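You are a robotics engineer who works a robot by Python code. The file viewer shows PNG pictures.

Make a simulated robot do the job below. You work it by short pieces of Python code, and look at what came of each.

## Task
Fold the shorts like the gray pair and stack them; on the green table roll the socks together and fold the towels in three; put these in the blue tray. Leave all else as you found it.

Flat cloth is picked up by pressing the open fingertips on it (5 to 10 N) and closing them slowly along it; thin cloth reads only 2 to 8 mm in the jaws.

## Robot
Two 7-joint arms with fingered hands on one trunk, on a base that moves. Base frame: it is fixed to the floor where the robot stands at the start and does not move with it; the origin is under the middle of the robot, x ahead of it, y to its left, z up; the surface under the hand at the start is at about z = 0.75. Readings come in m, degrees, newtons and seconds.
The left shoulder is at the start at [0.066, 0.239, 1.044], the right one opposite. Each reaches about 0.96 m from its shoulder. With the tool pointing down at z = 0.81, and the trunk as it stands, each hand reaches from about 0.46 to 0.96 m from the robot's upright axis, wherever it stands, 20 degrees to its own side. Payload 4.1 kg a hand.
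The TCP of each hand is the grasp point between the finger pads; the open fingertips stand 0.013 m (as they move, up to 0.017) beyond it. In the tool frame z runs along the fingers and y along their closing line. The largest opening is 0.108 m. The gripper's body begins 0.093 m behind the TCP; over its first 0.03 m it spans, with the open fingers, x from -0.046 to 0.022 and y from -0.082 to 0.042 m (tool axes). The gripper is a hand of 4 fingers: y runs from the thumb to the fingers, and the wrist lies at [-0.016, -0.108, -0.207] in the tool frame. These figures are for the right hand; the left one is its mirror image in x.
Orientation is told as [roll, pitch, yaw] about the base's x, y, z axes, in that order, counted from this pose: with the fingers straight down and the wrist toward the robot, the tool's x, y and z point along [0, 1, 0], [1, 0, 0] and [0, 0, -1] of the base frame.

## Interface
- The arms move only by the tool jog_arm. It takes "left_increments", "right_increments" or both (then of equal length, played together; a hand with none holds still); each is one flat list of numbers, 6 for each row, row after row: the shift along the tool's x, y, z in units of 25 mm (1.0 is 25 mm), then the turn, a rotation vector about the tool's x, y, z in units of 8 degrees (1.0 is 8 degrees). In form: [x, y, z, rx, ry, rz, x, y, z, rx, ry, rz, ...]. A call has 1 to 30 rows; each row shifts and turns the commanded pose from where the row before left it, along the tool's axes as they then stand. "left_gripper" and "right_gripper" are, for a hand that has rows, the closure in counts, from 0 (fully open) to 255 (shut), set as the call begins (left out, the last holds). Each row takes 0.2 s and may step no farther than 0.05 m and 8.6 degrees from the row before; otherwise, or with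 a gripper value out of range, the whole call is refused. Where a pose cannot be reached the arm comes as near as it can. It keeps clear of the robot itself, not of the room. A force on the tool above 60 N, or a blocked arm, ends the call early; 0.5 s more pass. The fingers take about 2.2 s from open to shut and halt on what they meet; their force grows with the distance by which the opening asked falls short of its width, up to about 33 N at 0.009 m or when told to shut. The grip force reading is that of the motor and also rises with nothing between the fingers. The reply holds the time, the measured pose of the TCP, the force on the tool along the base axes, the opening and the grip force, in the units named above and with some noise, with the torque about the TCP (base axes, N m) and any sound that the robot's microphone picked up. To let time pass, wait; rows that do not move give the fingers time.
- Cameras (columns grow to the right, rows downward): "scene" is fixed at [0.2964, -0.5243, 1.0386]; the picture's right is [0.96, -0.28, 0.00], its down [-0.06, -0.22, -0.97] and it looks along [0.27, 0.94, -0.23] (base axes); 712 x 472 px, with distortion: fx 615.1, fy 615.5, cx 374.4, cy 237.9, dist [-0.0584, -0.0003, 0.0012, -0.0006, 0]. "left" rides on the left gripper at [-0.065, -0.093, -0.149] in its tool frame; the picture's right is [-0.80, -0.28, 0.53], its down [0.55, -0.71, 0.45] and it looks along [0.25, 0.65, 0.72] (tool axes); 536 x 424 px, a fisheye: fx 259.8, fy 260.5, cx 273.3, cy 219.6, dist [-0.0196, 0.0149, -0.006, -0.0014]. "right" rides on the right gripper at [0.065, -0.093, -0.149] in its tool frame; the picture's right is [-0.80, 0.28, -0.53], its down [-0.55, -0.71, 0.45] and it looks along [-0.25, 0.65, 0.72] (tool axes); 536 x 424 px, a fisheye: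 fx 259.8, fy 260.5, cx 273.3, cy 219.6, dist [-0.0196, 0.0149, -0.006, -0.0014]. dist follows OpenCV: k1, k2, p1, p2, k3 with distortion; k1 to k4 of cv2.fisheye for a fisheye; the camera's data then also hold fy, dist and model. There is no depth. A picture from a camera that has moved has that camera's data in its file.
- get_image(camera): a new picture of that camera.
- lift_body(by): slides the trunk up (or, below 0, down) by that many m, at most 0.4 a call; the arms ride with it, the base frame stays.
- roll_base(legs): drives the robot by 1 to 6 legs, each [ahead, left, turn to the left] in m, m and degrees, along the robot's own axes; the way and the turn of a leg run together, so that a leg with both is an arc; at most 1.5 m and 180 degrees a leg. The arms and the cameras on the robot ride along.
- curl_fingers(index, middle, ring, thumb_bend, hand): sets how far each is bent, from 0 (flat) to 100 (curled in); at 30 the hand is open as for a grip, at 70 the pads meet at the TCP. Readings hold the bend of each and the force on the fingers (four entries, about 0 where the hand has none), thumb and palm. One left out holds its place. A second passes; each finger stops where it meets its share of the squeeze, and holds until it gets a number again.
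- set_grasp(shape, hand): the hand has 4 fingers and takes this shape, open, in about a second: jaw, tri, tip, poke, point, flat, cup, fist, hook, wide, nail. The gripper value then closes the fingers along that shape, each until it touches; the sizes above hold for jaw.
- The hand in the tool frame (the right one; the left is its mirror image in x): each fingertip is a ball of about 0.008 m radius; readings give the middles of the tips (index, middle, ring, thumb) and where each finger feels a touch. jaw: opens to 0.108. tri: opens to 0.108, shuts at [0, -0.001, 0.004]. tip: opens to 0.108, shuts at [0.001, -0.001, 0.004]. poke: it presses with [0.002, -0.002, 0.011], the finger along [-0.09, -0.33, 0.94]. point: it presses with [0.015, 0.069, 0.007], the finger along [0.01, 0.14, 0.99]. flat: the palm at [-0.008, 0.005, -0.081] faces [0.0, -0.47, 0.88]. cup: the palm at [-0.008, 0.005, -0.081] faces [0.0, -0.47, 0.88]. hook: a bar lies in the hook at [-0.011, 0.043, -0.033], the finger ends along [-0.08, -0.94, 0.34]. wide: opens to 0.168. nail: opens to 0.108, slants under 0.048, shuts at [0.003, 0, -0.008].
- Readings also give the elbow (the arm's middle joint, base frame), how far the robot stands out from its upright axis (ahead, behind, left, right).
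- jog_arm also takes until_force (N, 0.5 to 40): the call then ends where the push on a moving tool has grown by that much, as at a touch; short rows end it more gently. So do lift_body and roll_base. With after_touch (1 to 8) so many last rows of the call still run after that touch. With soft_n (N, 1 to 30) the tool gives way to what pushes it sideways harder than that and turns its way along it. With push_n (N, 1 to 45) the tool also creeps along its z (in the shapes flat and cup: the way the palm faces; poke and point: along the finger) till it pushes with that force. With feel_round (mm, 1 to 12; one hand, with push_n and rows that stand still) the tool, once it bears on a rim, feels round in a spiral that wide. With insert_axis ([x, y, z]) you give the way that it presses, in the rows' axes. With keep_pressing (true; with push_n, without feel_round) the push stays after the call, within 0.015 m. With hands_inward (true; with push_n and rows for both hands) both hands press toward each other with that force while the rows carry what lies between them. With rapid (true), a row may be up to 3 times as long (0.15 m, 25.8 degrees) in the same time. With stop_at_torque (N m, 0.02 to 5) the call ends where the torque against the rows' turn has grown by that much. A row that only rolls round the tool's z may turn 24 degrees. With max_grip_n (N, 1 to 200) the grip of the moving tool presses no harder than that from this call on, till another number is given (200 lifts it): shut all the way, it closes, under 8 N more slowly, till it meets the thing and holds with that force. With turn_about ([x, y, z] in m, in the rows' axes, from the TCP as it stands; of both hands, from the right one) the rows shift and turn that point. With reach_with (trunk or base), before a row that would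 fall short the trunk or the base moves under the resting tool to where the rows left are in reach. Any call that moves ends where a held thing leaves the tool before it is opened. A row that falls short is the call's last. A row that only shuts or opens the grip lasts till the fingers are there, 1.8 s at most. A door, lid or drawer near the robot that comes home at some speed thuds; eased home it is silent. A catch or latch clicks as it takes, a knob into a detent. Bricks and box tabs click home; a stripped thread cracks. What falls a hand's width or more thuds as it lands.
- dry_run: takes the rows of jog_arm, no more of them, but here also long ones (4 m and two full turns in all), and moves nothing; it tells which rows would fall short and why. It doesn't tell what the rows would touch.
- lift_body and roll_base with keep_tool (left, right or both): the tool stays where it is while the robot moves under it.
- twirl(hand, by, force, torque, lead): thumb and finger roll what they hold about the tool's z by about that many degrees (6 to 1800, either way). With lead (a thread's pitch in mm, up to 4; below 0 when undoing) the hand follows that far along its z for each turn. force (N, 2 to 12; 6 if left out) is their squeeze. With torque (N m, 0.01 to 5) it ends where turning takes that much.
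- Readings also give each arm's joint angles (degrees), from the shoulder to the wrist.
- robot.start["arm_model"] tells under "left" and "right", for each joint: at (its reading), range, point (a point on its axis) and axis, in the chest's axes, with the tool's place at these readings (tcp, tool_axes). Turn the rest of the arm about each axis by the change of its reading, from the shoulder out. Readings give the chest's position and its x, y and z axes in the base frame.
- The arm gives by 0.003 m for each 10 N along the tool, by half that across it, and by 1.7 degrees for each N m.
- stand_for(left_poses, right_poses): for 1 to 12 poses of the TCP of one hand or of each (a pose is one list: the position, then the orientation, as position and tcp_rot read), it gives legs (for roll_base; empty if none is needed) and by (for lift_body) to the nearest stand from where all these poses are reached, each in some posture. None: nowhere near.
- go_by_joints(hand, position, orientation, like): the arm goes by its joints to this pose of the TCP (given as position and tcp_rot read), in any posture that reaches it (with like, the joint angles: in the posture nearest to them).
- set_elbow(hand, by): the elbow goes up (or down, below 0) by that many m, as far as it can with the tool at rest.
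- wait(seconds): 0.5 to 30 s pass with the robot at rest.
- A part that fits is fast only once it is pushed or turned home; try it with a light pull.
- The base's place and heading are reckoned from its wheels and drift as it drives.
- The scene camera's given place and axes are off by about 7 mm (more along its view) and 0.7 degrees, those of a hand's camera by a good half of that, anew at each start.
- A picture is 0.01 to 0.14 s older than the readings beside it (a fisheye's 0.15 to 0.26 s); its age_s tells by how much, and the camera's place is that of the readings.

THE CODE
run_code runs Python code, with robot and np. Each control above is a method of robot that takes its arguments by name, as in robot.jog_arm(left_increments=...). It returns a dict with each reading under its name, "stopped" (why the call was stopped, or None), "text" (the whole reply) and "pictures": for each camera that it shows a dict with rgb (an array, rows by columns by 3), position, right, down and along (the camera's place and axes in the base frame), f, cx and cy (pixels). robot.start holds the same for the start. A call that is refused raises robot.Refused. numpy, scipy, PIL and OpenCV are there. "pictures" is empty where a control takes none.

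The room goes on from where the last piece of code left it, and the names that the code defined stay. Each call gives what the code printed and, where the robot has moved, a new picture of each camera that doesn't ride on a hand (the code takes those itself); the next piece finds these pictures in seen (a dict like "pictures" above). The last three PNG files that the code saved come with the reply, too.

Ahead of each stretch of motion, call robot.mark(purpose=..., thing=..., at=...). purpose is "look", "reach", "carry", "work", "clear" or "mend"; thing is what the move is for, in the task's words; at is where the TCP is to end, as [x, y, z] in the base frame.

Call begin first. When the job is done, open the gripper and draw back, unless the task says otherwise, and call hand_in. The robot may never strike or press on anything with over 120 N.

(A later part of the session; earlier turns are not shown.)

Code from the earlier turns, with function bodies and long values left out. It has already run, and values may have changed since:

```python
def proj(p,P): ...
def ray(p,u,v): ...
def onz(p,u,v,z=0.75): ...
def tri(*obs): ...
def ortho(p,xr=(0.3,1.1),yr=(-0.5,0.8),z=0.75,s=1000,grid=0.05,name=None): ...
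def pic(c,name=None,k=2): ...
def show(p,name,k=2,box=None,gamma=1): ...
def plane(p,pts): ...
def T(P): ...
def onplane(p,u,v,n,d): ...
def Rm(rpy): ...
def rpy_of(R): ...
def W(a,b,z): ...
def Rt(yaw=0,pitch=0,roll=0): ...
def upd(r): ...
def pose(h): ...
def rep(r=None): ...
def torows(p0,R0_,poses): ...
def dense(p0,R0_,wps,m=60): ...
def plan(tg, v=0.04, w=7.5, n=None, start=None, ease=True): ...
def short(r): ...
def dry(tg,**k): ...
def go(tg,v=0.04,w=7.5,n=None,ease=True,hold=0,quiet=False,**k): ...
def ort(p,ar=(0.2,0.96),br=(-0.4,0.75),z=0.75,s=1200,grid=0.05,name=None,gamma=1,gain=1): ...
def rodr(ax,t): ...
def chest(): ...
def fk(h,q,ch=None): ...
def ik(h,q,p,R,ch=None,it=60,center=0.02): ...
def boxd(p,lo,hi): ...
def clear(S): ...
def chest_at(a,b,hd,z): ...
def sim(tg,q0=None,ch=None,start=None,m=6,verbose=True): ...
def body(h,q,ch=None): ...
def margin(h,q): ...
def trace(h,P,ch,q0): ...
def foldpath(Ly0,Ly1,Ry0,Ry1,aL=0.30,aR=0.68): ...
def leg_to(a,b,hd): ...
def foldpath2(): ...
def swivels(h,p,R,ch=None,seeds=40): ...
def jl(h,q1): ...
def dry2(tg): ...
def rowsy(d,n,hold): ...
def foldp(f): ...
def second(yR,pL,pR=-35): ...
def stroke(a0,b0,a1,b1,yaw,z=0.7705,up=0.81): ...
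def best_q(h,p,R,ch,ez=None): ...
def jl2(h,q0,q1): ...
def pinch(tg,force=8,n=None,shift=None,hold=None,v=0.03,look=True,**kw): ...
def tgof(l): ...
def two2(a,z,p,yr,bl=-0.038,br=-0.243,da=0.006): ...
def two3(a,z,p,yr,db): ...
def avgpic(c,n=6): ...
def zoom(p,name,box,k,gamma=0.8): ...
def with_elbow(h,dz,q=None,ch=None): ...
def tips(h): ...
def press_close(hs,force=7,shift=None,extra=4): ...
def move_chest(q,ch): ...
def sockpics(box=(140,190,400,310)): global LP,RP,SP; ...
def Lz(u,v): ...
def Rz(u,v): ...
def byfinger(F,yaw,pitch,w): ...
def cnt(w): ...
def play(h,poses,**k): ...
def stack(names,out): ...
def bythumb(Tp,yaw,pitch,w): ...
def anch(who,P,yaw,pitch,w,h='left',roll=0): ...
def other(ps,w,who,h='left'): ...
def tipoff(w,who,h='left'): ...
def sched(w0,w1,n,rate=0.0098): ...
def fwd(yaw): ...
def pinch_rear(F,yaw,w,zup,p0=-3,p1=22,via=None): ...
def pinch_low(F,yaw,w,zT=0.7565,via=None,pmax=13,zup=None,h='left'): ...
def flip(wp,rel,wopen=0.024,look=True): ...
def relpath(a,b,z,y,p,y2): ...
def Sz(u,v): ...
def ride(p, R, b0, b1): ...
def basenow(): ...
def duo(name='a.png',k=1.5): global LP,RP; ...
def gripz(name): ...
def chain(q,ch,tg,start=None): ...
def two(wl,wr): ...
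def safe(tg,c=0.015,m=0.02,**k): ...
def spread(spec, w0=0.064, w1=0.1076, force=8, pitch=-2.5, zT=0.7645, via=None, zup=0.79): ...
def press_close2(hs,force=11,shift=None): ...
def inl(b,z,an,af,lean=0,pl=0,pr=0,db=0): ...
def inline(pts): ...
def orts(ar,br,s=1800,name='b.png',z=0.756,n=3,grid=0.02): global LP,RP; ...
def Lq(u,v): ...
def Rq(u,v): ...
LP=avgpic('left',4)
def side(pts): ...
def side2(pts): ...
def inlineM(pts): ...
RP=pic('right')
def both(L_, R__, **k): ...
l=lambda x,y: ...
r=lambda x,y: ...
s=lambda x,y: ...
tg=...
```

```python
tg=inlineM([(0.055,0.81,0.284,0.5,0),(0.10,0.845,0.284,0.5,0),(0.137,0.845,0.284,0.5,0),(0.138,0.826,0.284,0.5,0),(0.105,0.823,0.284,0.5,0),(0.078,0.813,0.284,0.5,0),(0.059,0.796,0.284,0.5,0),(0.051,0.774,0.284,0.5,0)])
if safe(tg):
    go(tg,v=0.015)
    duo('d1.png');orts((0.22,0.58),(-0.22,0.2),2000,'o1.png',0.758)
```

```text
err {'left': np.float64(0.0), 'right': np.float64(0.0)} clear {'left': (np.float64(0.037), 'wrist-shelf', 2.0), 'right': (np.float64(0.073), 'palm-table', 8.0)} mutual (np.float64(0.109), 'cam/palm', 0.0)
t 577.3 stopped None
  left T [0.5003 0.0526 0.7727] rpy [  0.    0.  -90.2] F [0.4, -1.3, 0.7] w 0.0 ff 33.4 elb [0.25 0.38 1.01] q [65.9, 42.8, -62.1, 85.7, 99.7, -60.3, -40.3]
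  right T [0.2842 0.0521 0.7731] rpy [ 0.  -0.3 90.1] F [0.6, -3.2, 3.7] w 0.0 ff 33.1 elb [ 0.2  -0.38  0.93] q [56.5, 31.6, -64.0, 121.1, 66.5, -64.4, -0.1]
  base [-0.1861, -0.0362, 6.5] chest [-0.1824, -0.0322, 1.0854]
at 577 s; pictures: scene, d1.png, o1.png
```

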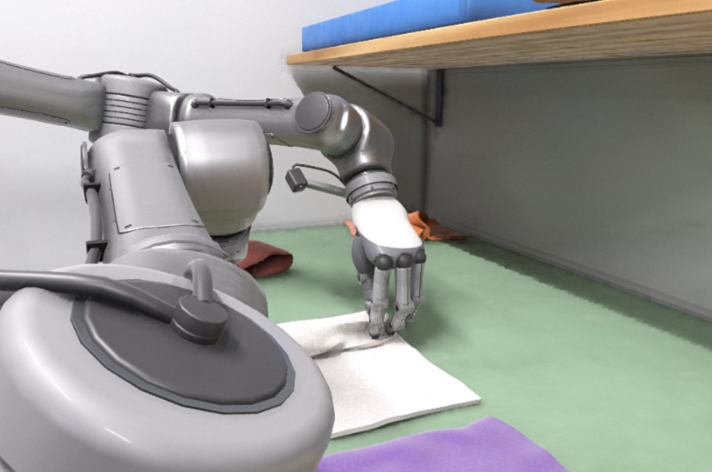

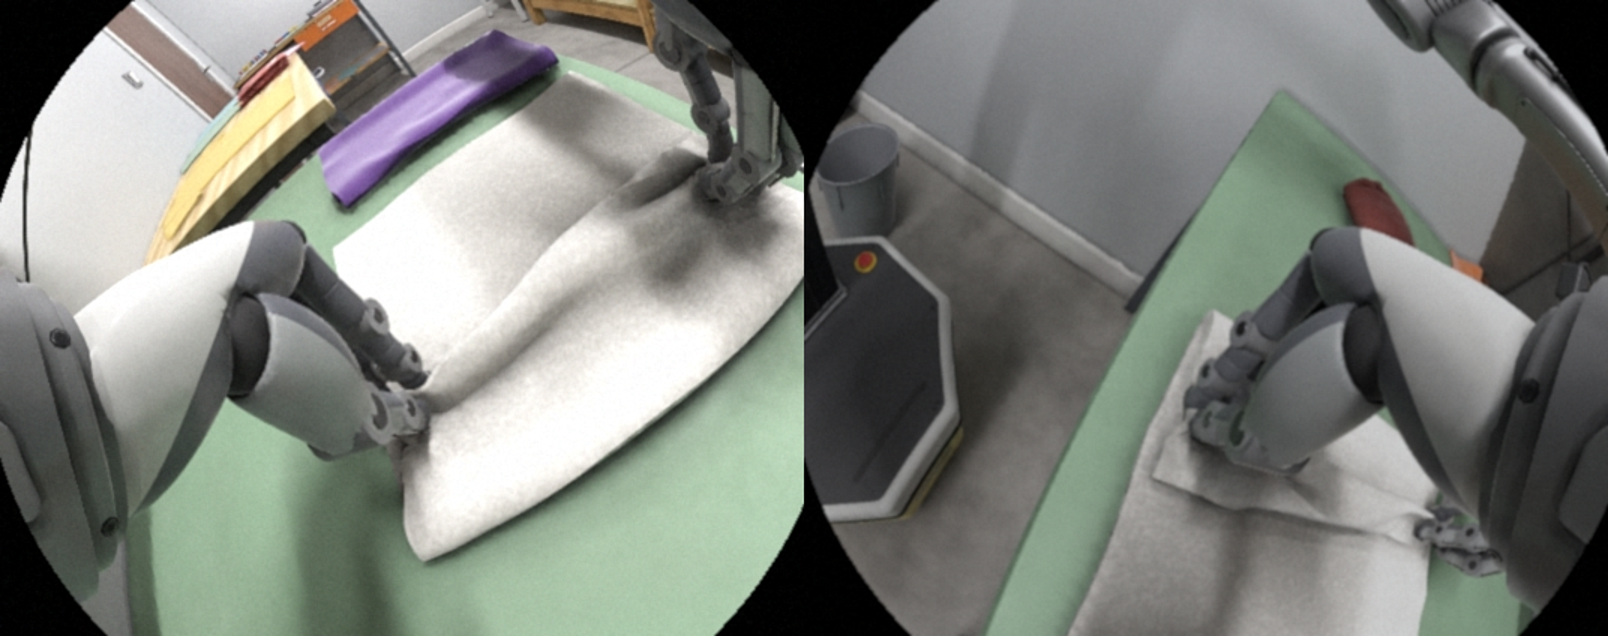

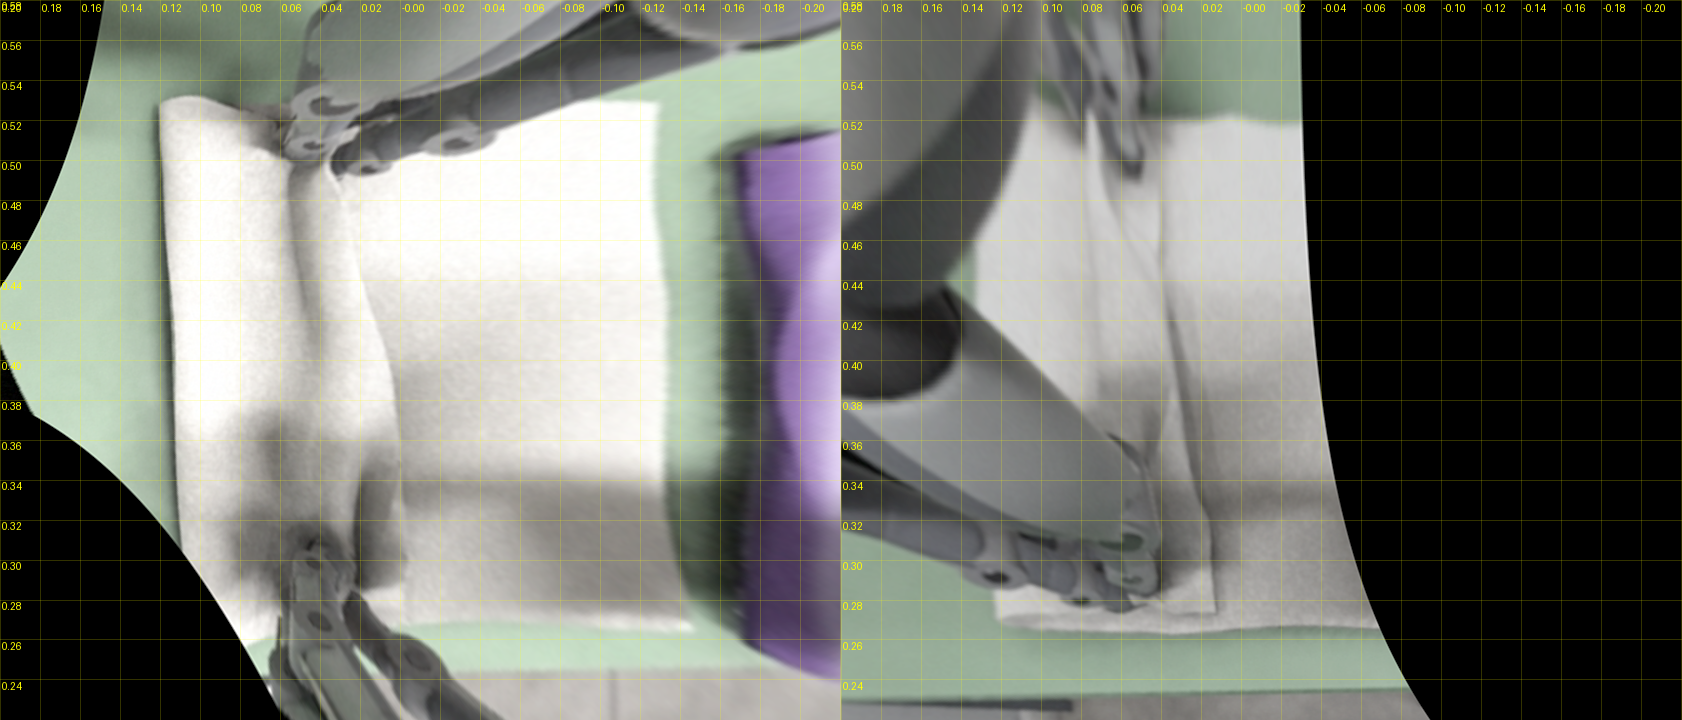

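```python
robot.mark(purpose='clear',thing='white towel',at=W(0.286,0.033,0.80).tolist())
seq=[(0.050,0.7705),(0.045,0.770),(0.040,0.770),(0.034,0.770),(0.031,0.773),(0.030,0.783),(0.033,0.797)]
both([(0.5,b,z,-90,0) for b,z in seq],[(0.284,b,z,90,0) for b,z in seq],left_gripper=cnt(0.038),right_gripper=cnt(0.038))
tg=two([(0.50,0.055,0.812,-90,-1),(0.498,0.100,0.805,-90,-3.5)],[(0.287,0.055,0.812,90,1),(0.291,0.097,0.805,90,2)])
robot.mark(purpose='reach',thing='white towel',at=W(0.291,0.10,0.765).tolist())
go(tg,v=0.025)
duo('d1.png');orts((0.22,0.58),(-0.22,0.2),2000,'o1.png',0.758)
```

```text
t 580.6 stopped None
  left T [0.4972 0.0999 0.805 ] rpy [  0.2  -3.6 -89.9] F [0.4, -1.5, -1.5] w 0.0394 ff 0.1 elb [0.23 0.43 1.03] q [64.1, 49.7, -57.7, 88.9, 105.5, -61.7, -44.3]
  right T [0.2902 0.0976 0.8047] rpy [-0.1  2.2 90.1] F [0.6, -2.3, 1.1] w 0.0363 ff 0.1 elb [ 0.23 -0.33  0.95] q [63.2, 25.3, -64.2, 116.9, 68.0, -68.0, 4.4]
  base [-0.1861, -0.0362, 6.5] chest [-0.1823, -0.0316, 1.0861]
at 581 s; pictures: scene, d1.png, o1.png
```

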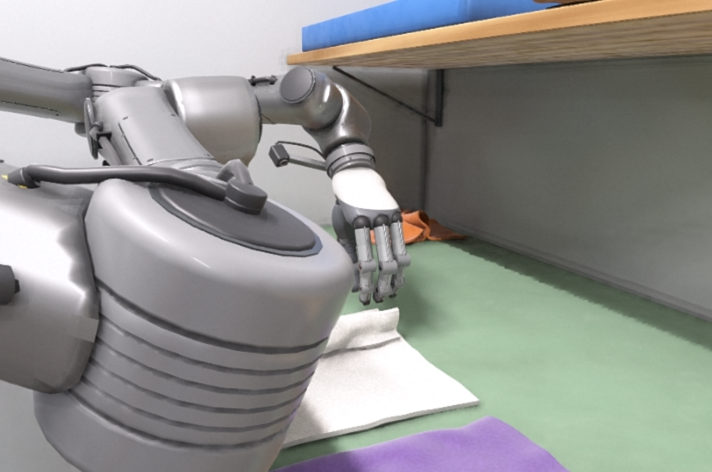

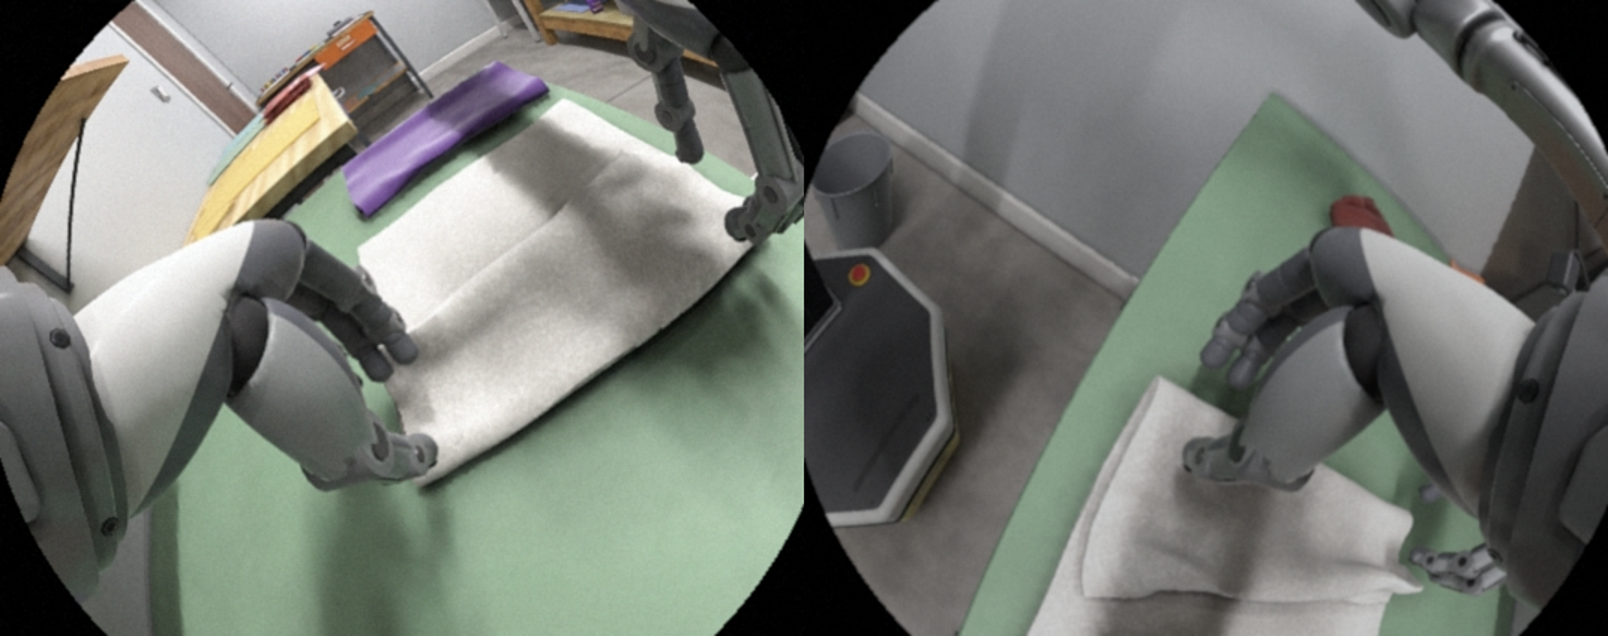

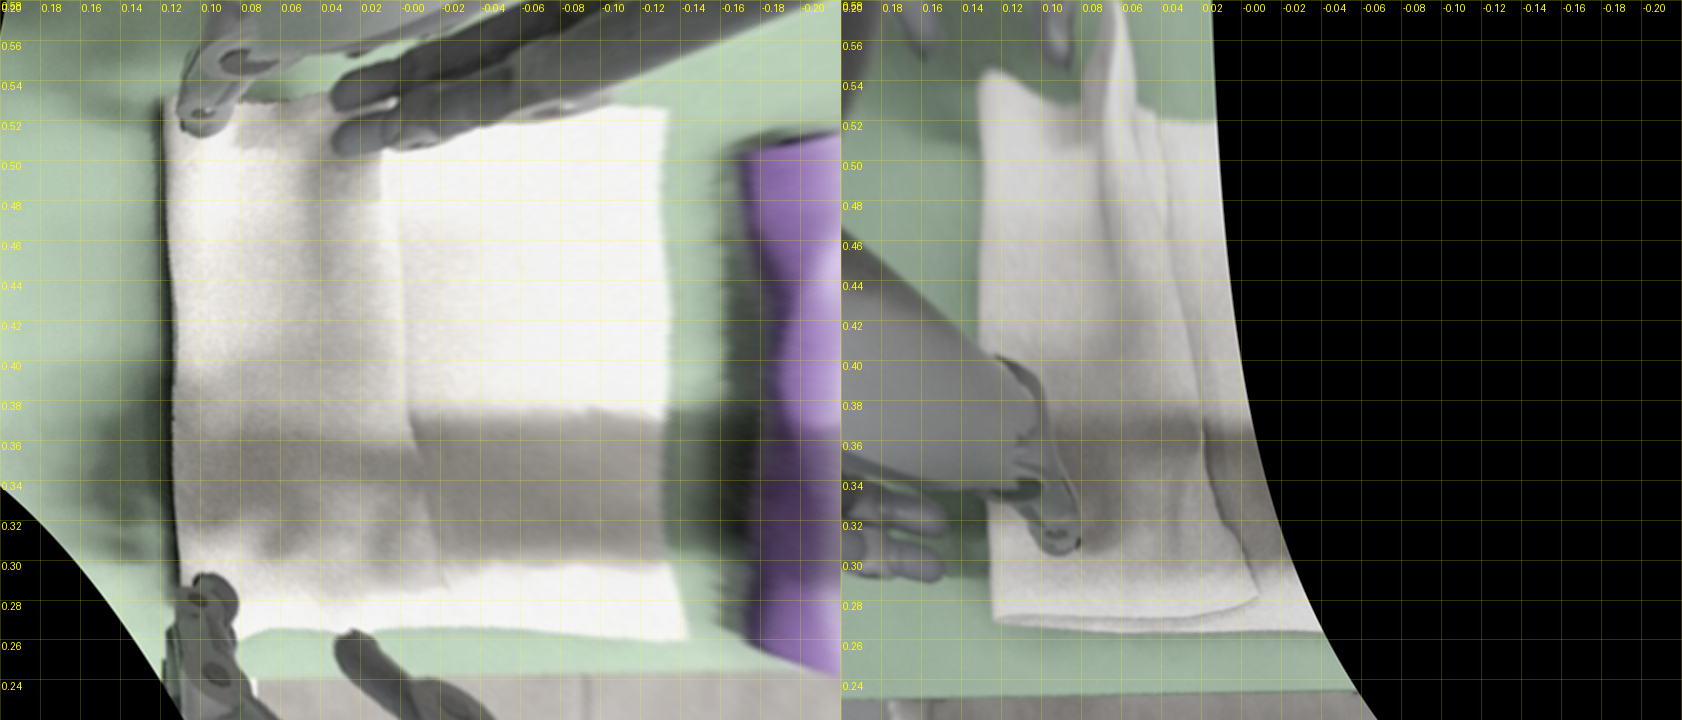

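```python
PL=anch('T',(0.499,0.131,0.7615),-90,-3.5,0.038,'left');PR=anch('F',(0.291,0.129,0.7615),90,2,0.037,'right')
tg={'left':[(PL[0]+[0,0,0.02],PL[1]),PL],'right':[(PR[0]+[0,0,0.02],PR[1]),PR]}
go(tg,v=0.015,quiet=True)
press_close2(['left','right'],10,shift={'left':0.015,'right':-0.015})
tl,tr=T(pose('left')[0]),T(pose('right')[0]);print(tl,tr)
robot.mark(purpose='work',thing='white towel',at=W(0.291,-0.10,0.783).tolist())
tg=two([(0.498,tl[1],0.785,-90,-2),(0.498,tl[1]-0.008,0.815,-90,1)],[(0.291,tr[1],0.785,90,1),(0.291,tr[1]-0.008,0.815,90,-1)])
go(tg,v=0.015)
duo('d1.png');gripz('g1.png')
```

```text
pressed {'left': ([0.763, 0.7637, 0.7666, 0.7609], [1.7, -2.6, 7.9]), 'right': ([0.7604, 0.7608, 0.7651, 0.7631], [0.1, -2.9, 8.7])} None
closed {'left': ([[0.4895, 0.082, 0.7634], [0.5057, 0.0814, 0.7655], [0.5249, 0.0854, 0.7671], [0.4974, 0.0994, 0.7625]], [-1.0, -1.1, 9.6], 0.0039), 'right': ([[0.2844, 0.0947, 0.7613], [0.3022, 0.0963, 0.7621], [0.3192, 0.0924, 0.7658], [0.2927, 0.0754, 0.7641]], [2.4, -2.1, 12.0], 0.0008)}
[0.49703861 0.08847094 0.7666    ] [0.29227271 0.08952269 0.7672    ]
t 586.7 stopped None
  left T [0.4985 0.0811 0.8101] rpy [  0.2   1.  -89.9] F [-0.7, -1.4, 0.0] w 0.0 ff 33.5 elb [0.25 0.41 1.03] q [66.8, 47.0, -59.4, 89.0, 100.8, -64.1, -39.0]
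  right T [0.2911 0.0798 0.8102] rpy [ 0.4 -1.2 90.1] F [1.5, -2.7, -1.1] w 0.0 ff 33.3 elb [ 0.22 -0.36  0.95] q [61.0, 28.9, -62.2, 119.3, 69.6, -65.5, 2.2]
  base [-0.1861, -0.0362, 6.5] chest [-0.1823, -0.0318, 1.0861]
at 587 s; pictures: scene, d1.png, g1.png
```

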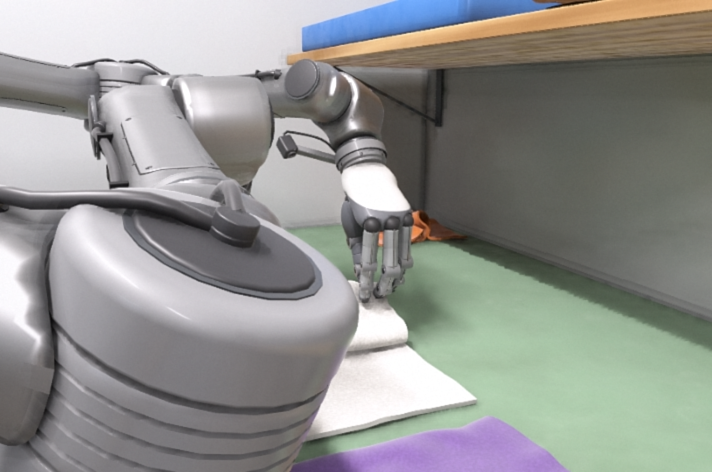

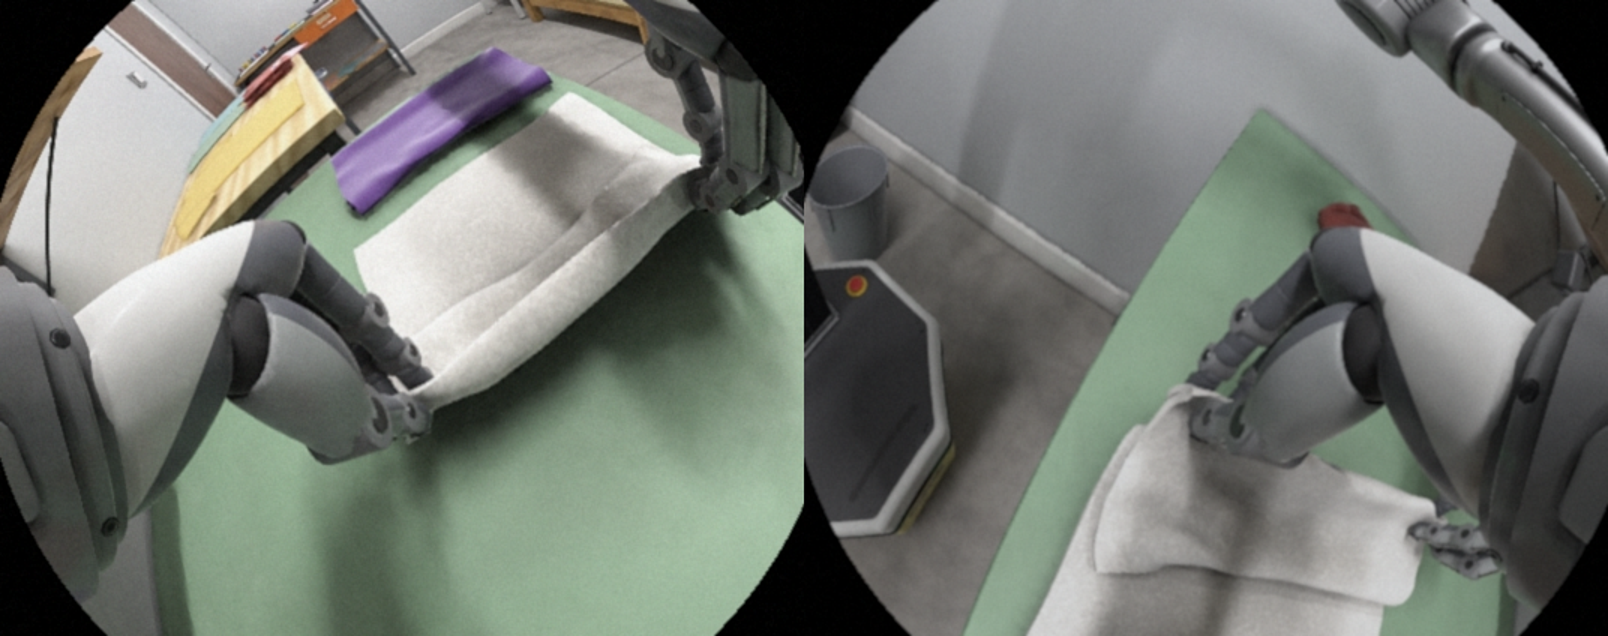

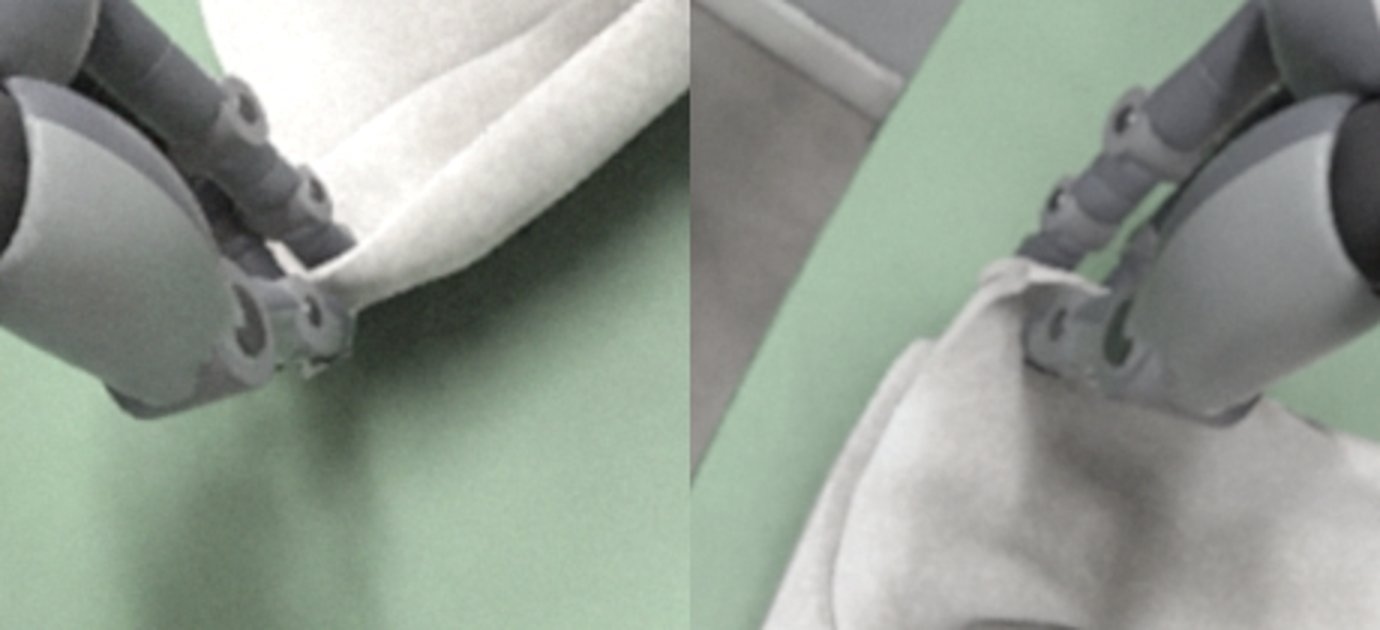

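```python
arc=[(0.058,0.846,0.15),(0.028,0.868,0.3),(-0.002,0.876,0.42)]
tg=two([(0.498,b,z,-90,28*f) for b,z,f in arc],[(0.291,b,z,90,-20*f) for b,z,f in arc])
if safe(tg):
    go(tg,v=0.018)
    duo('d1.png');R_=avgpic('right');zoom(R_,'z2.png',(150,230,430,424),5,1.8)
```

```text
err {'left': np.float64(0.0), 'right': np.float64(0.0)} clear {'left': (np.float64(0.028), 'wrist-shelf', 2.0), 'right': (np.float64(0.112), 'palm-table', 0.0)} mutual (np.float64(0.101), 'cam/palm', 3.0)
t 588.8 stopped None
  left T [ 0.4972 -0.0042  0.8756] rpy [ -0.2  12.  -90.5] F [-1.0, -2.1, -1.2] w 0.0 ff 33.2 elb [0.29 0.32 1.09] q [80.2, 36.8, -64.7, 84.5, 97.1, -72.8, -26.1]
  right T [ 0.2901 -0.0028  0.8761] rpy [-0.1 -8.5 90. ] F [1.5, -1.0, 0.8] w 0.0 ff 33.2 elb [ 0.19 -0.45  0.98] q [57.5, 43.4, -50.9, 129.1, 81.8, -62.4, -3.8]
  base [-0.1861, -0.0362, 6.5] chest [-0.1819, -0.0328, 1.0869]
at 590 s; pictures: scene, d1.png, z2.png
```

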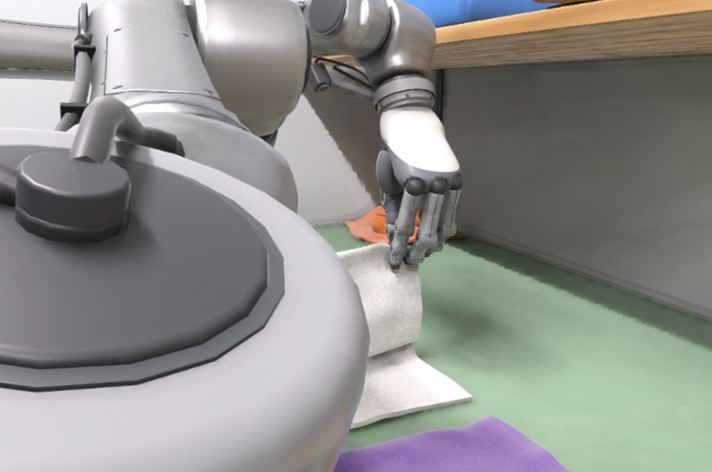

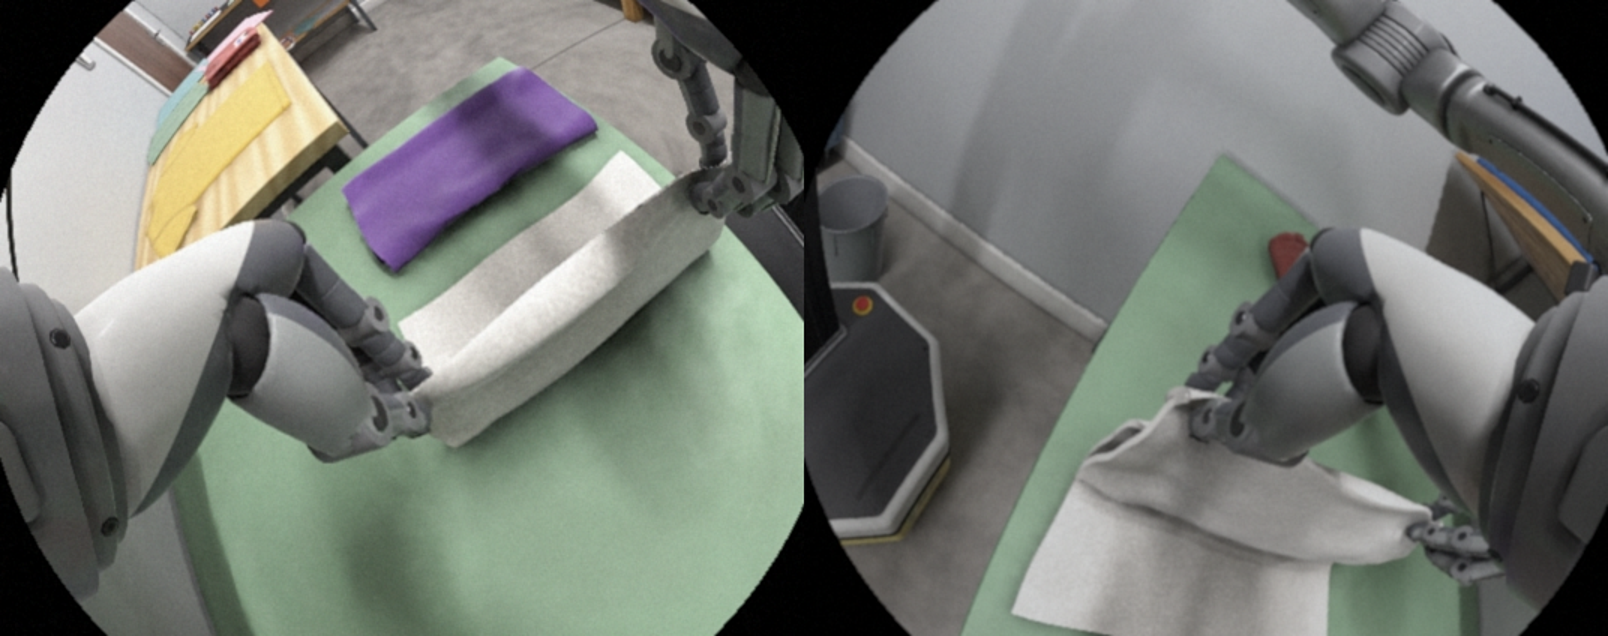

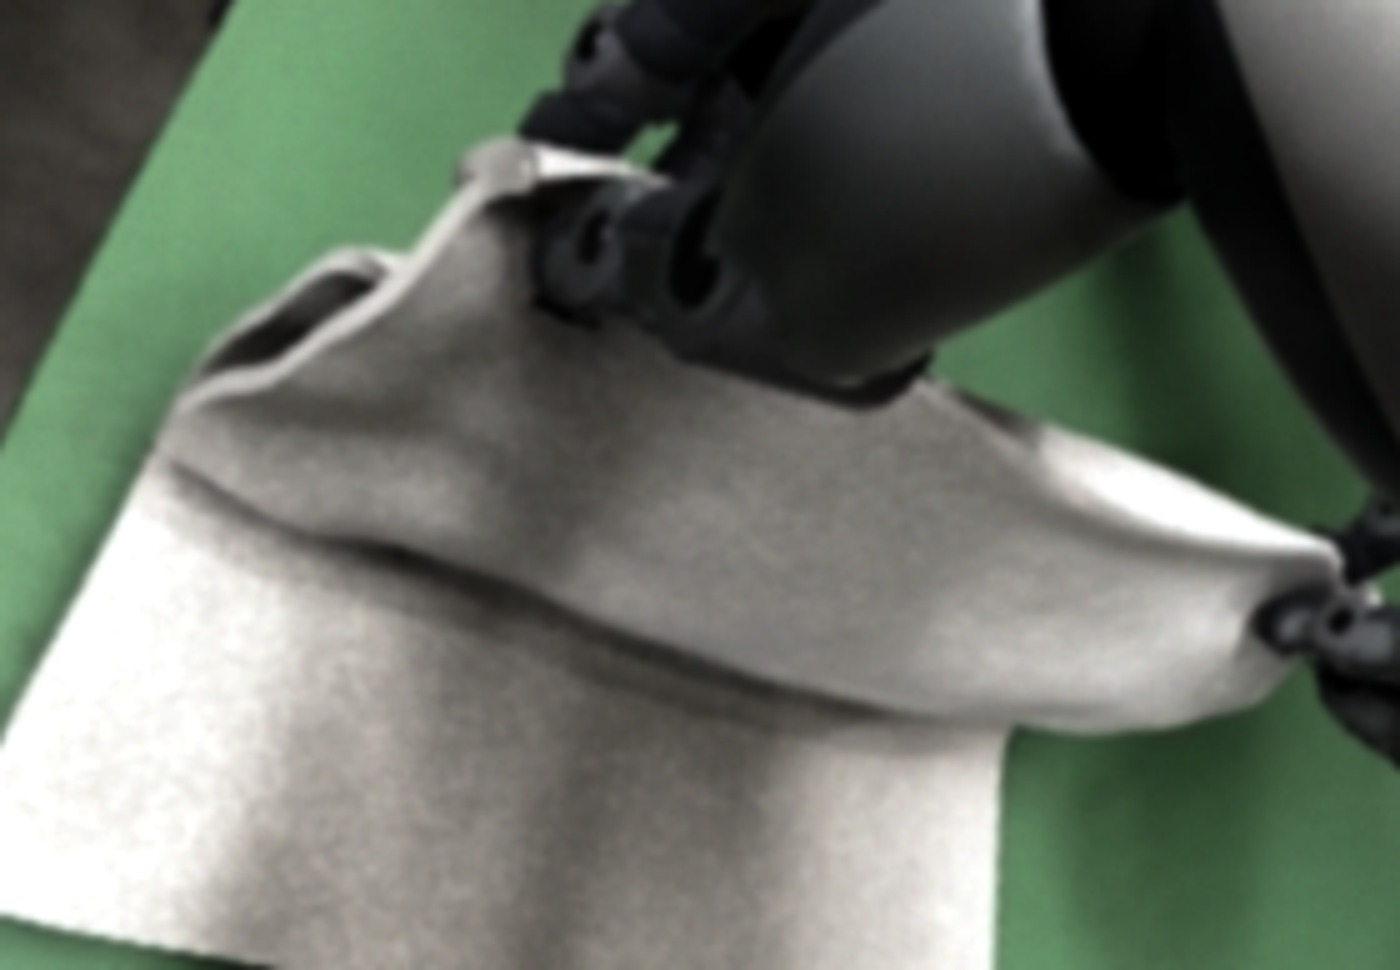

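```python
for nm,obs in [('B near',[(RP,(1013-804)/1.5,612/1.5),(LP,621/1.5,152/1.5)]),('B far',[(pic('scene'),472,399),(LP,399/1.5,321/1.5)])]:
    X,e=tri(*obs);print(nm,np.round(T(X),4),e)
orts((0.22,0.58),(-0.22,0.1),2000,'o1.png',0.756)
```

```text
B near [ 0.2632 -0.1263  0.7635] [array([1.9, 4.7]), array([3.2, 0.7])]
B far [ 0.5206 -0.1224  0.7558] [array([ 0.1, -0. ]), array([0.1, 0. ])]
at 590 s; pictures: o1.png
```

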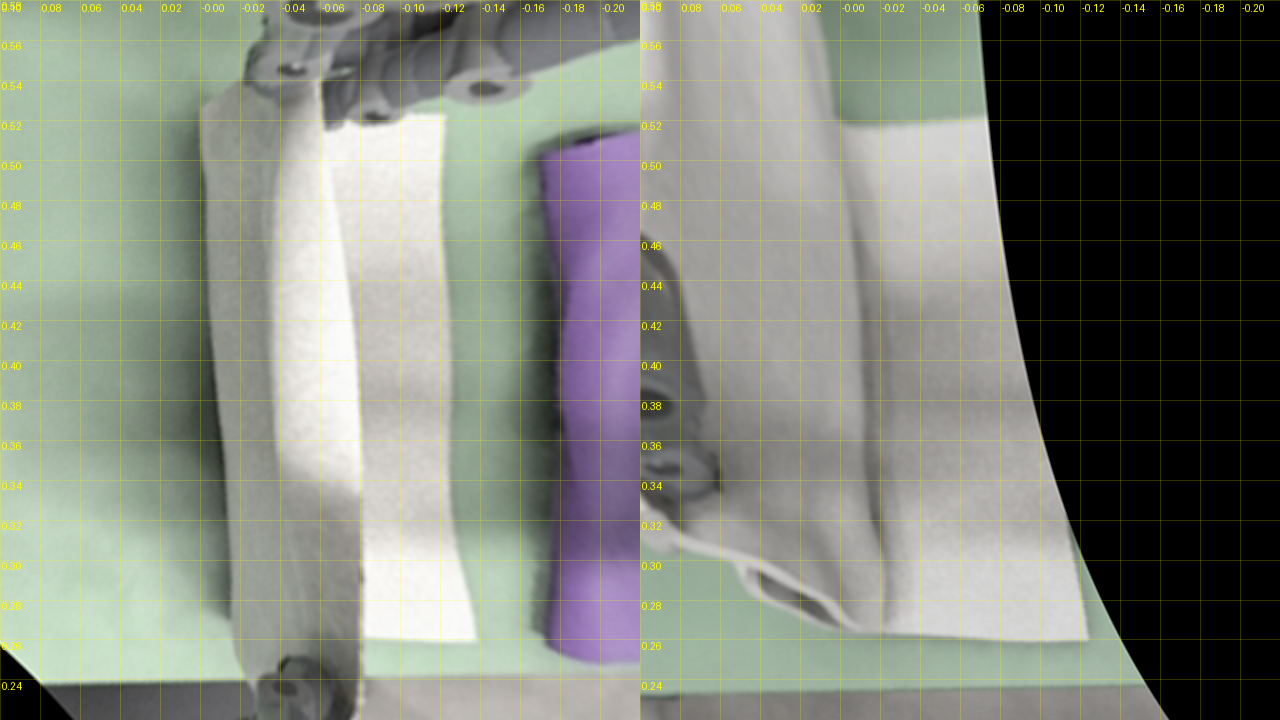

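```python
arc=[(-0.033,0.862,0.6),(-0.06,0.838,0.78),(-0.078,0.81,0.92),(-0.088,0.784,1.0)]
tg=two([(0.497,b,z,-90,28*f) for b,z,f in arc],[(0.289,b,z,90,-20*f) for b,z,f in arc])
if safe(tg):
    go(tg,v=0.016)
    duo('d1.png');orts((0.22,0.58),(-0.22,0.1),2400,'o1.png',0.765)
```

```text
err {'left': np.float64(0.0), 'right': np.float64(0.0)} clear {'left': (np.float64(0.029), 'wrist-shelf', 0.8), 'right': (np.float64(0.086), 'palm-table', 4.0)} mutual (np.float64(0.1), 'cam/palm', 3.8)
t 592.5 stopped None
  left T [ 0.4968 -0.0885  0.7845] rpy [  0.2  28.2 -89.7] F [-3.1, -2.9, 1.4] w 0.0 ff 32.4 elb [0.29 0.17 1.06] q [83.9, 15.3, -76.4, 63.7, 88.9, -75.8, -23.3]
  right T [ 0.2889 -0.0889  0.7849] rpy [  0.  -20.3  89.9] F [2.0, -0.5, 5.1] w 0.0 ff 33.3 elb [ 0.08 -0.52  0.92] q [37.6, 53.1, -45.1, 125.8, 93.5, -50.3, -32.8]
  base [-0.1861, -0.0362, 6.5] chest [-0.1826, -0.0342, 1.0869]
at 592 s; pictures: scene, d1.png, o1.png
```

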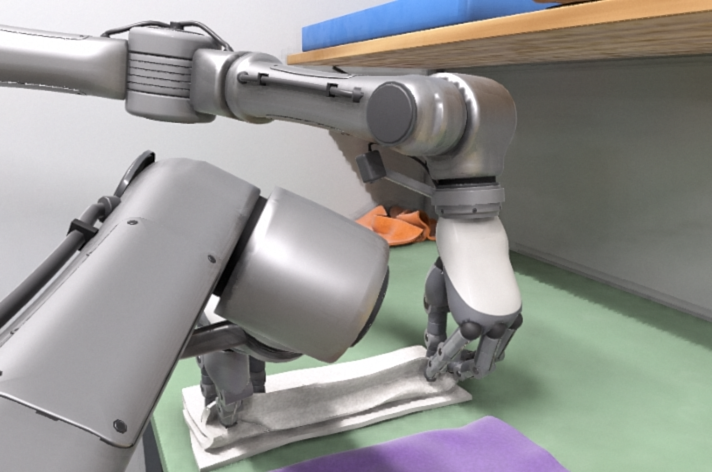

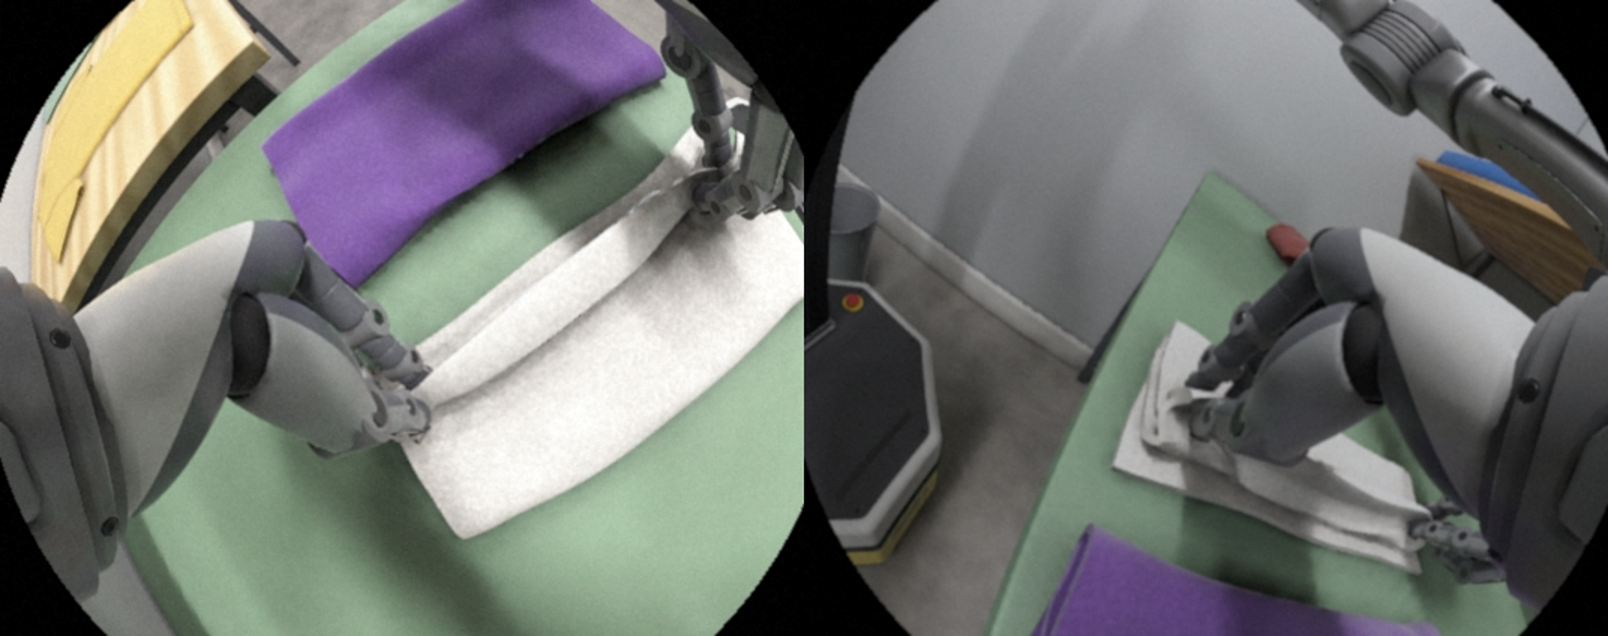

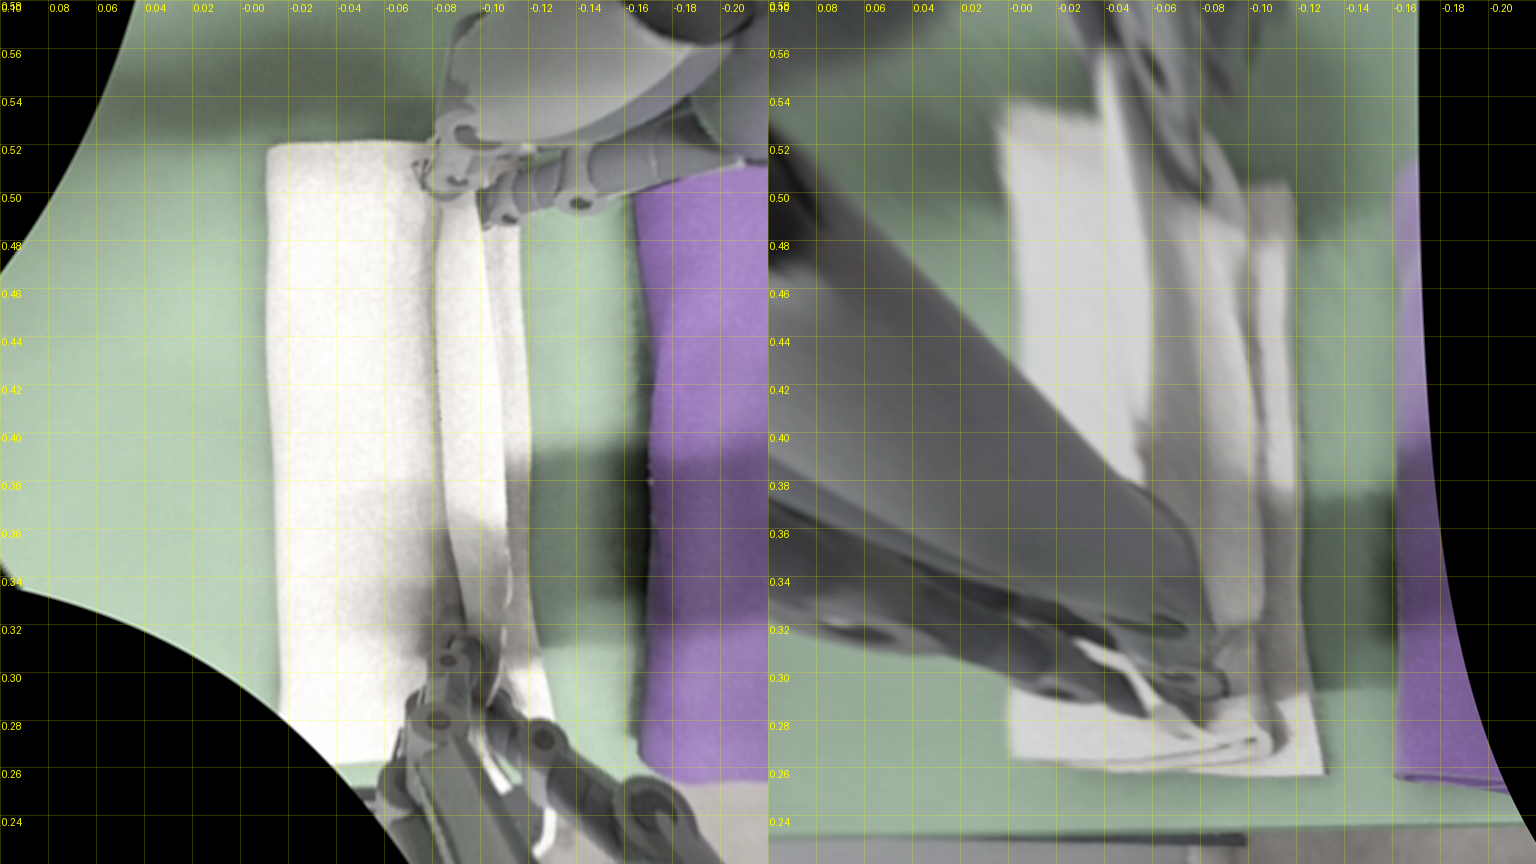

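```python
robot.mark(purpose='clear',thing='white towel',at=W(0.33,-0.10,0.87).tolist())
seq=[(-0.090,0.784),(-0.096,0.784),(-0.105,0.785),(-0.114,0.788),(-0.121,0.795),(-0.124,0.807),(-0.122,0.822)]
both([(0.497,b,z,-90,28-i*1.5) for i,(b,z) in enumerate(seq)],[(0.289,b,z,90,-20+i*1.0) for i,(b,z) in enumerate(seq)],left_gripper=cnt(0.022),right_gripper=cnt(0.022))
tg=two([(0.47,-0.05,0.85,-82,10),(0.43,0.08,0.87,-62,0)],[(0.305,-0.125,0.85,82,-7),(0.34,-0.12,0.87,62,0)])
if safe(tg):
    go(tg,v=0.035,left_gripper=cnt(0.045),right_gripper=cnt(0.045))
duo('d1.png');orts((0.22,0.58),(-0.32,0.1),2000,'o1.png',0.768)
```

```text
err {'left': np.float64(0.0), 'right': np.float64(0.0)} clear {'left': (np.float64(0.04), 'wrist-shelf', 0.0), 'right': (np.float64(0.126), 'palm-table', 0.0)} mutual (np.float64(0.089), 'palm/palm', 1.3)
t 596.5 stopped None
  left T [0.4291 0.081  0.8693] rpy [ -0.1  -0.4 -62.2] F [0.1, -0.5, 0.2] w 0.0441 ff 0.1 elb [0.2  0.48 1.06] q [65.8, 60.2, -62.4, 118.7, 76.4, -54.5, 14.2]
  right T [ 0.3398 -0.1189  0.8703] rpy [-0.2 -0.1 61.9] F [-1.1, -1.0, -0.5] w 0.0445 ff 0.0 elb [ 0.14 -0.51  1.  ] q [53.7, 55.2, -48.4, 131.5, 70.4, -67.7, 17.0]
  base [-0.1861, -0.0362, 6.5] chest [-0.1828, -0.0326, 1.0856]
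at 596 s; pictures: scene, d1.png, o1.png
```

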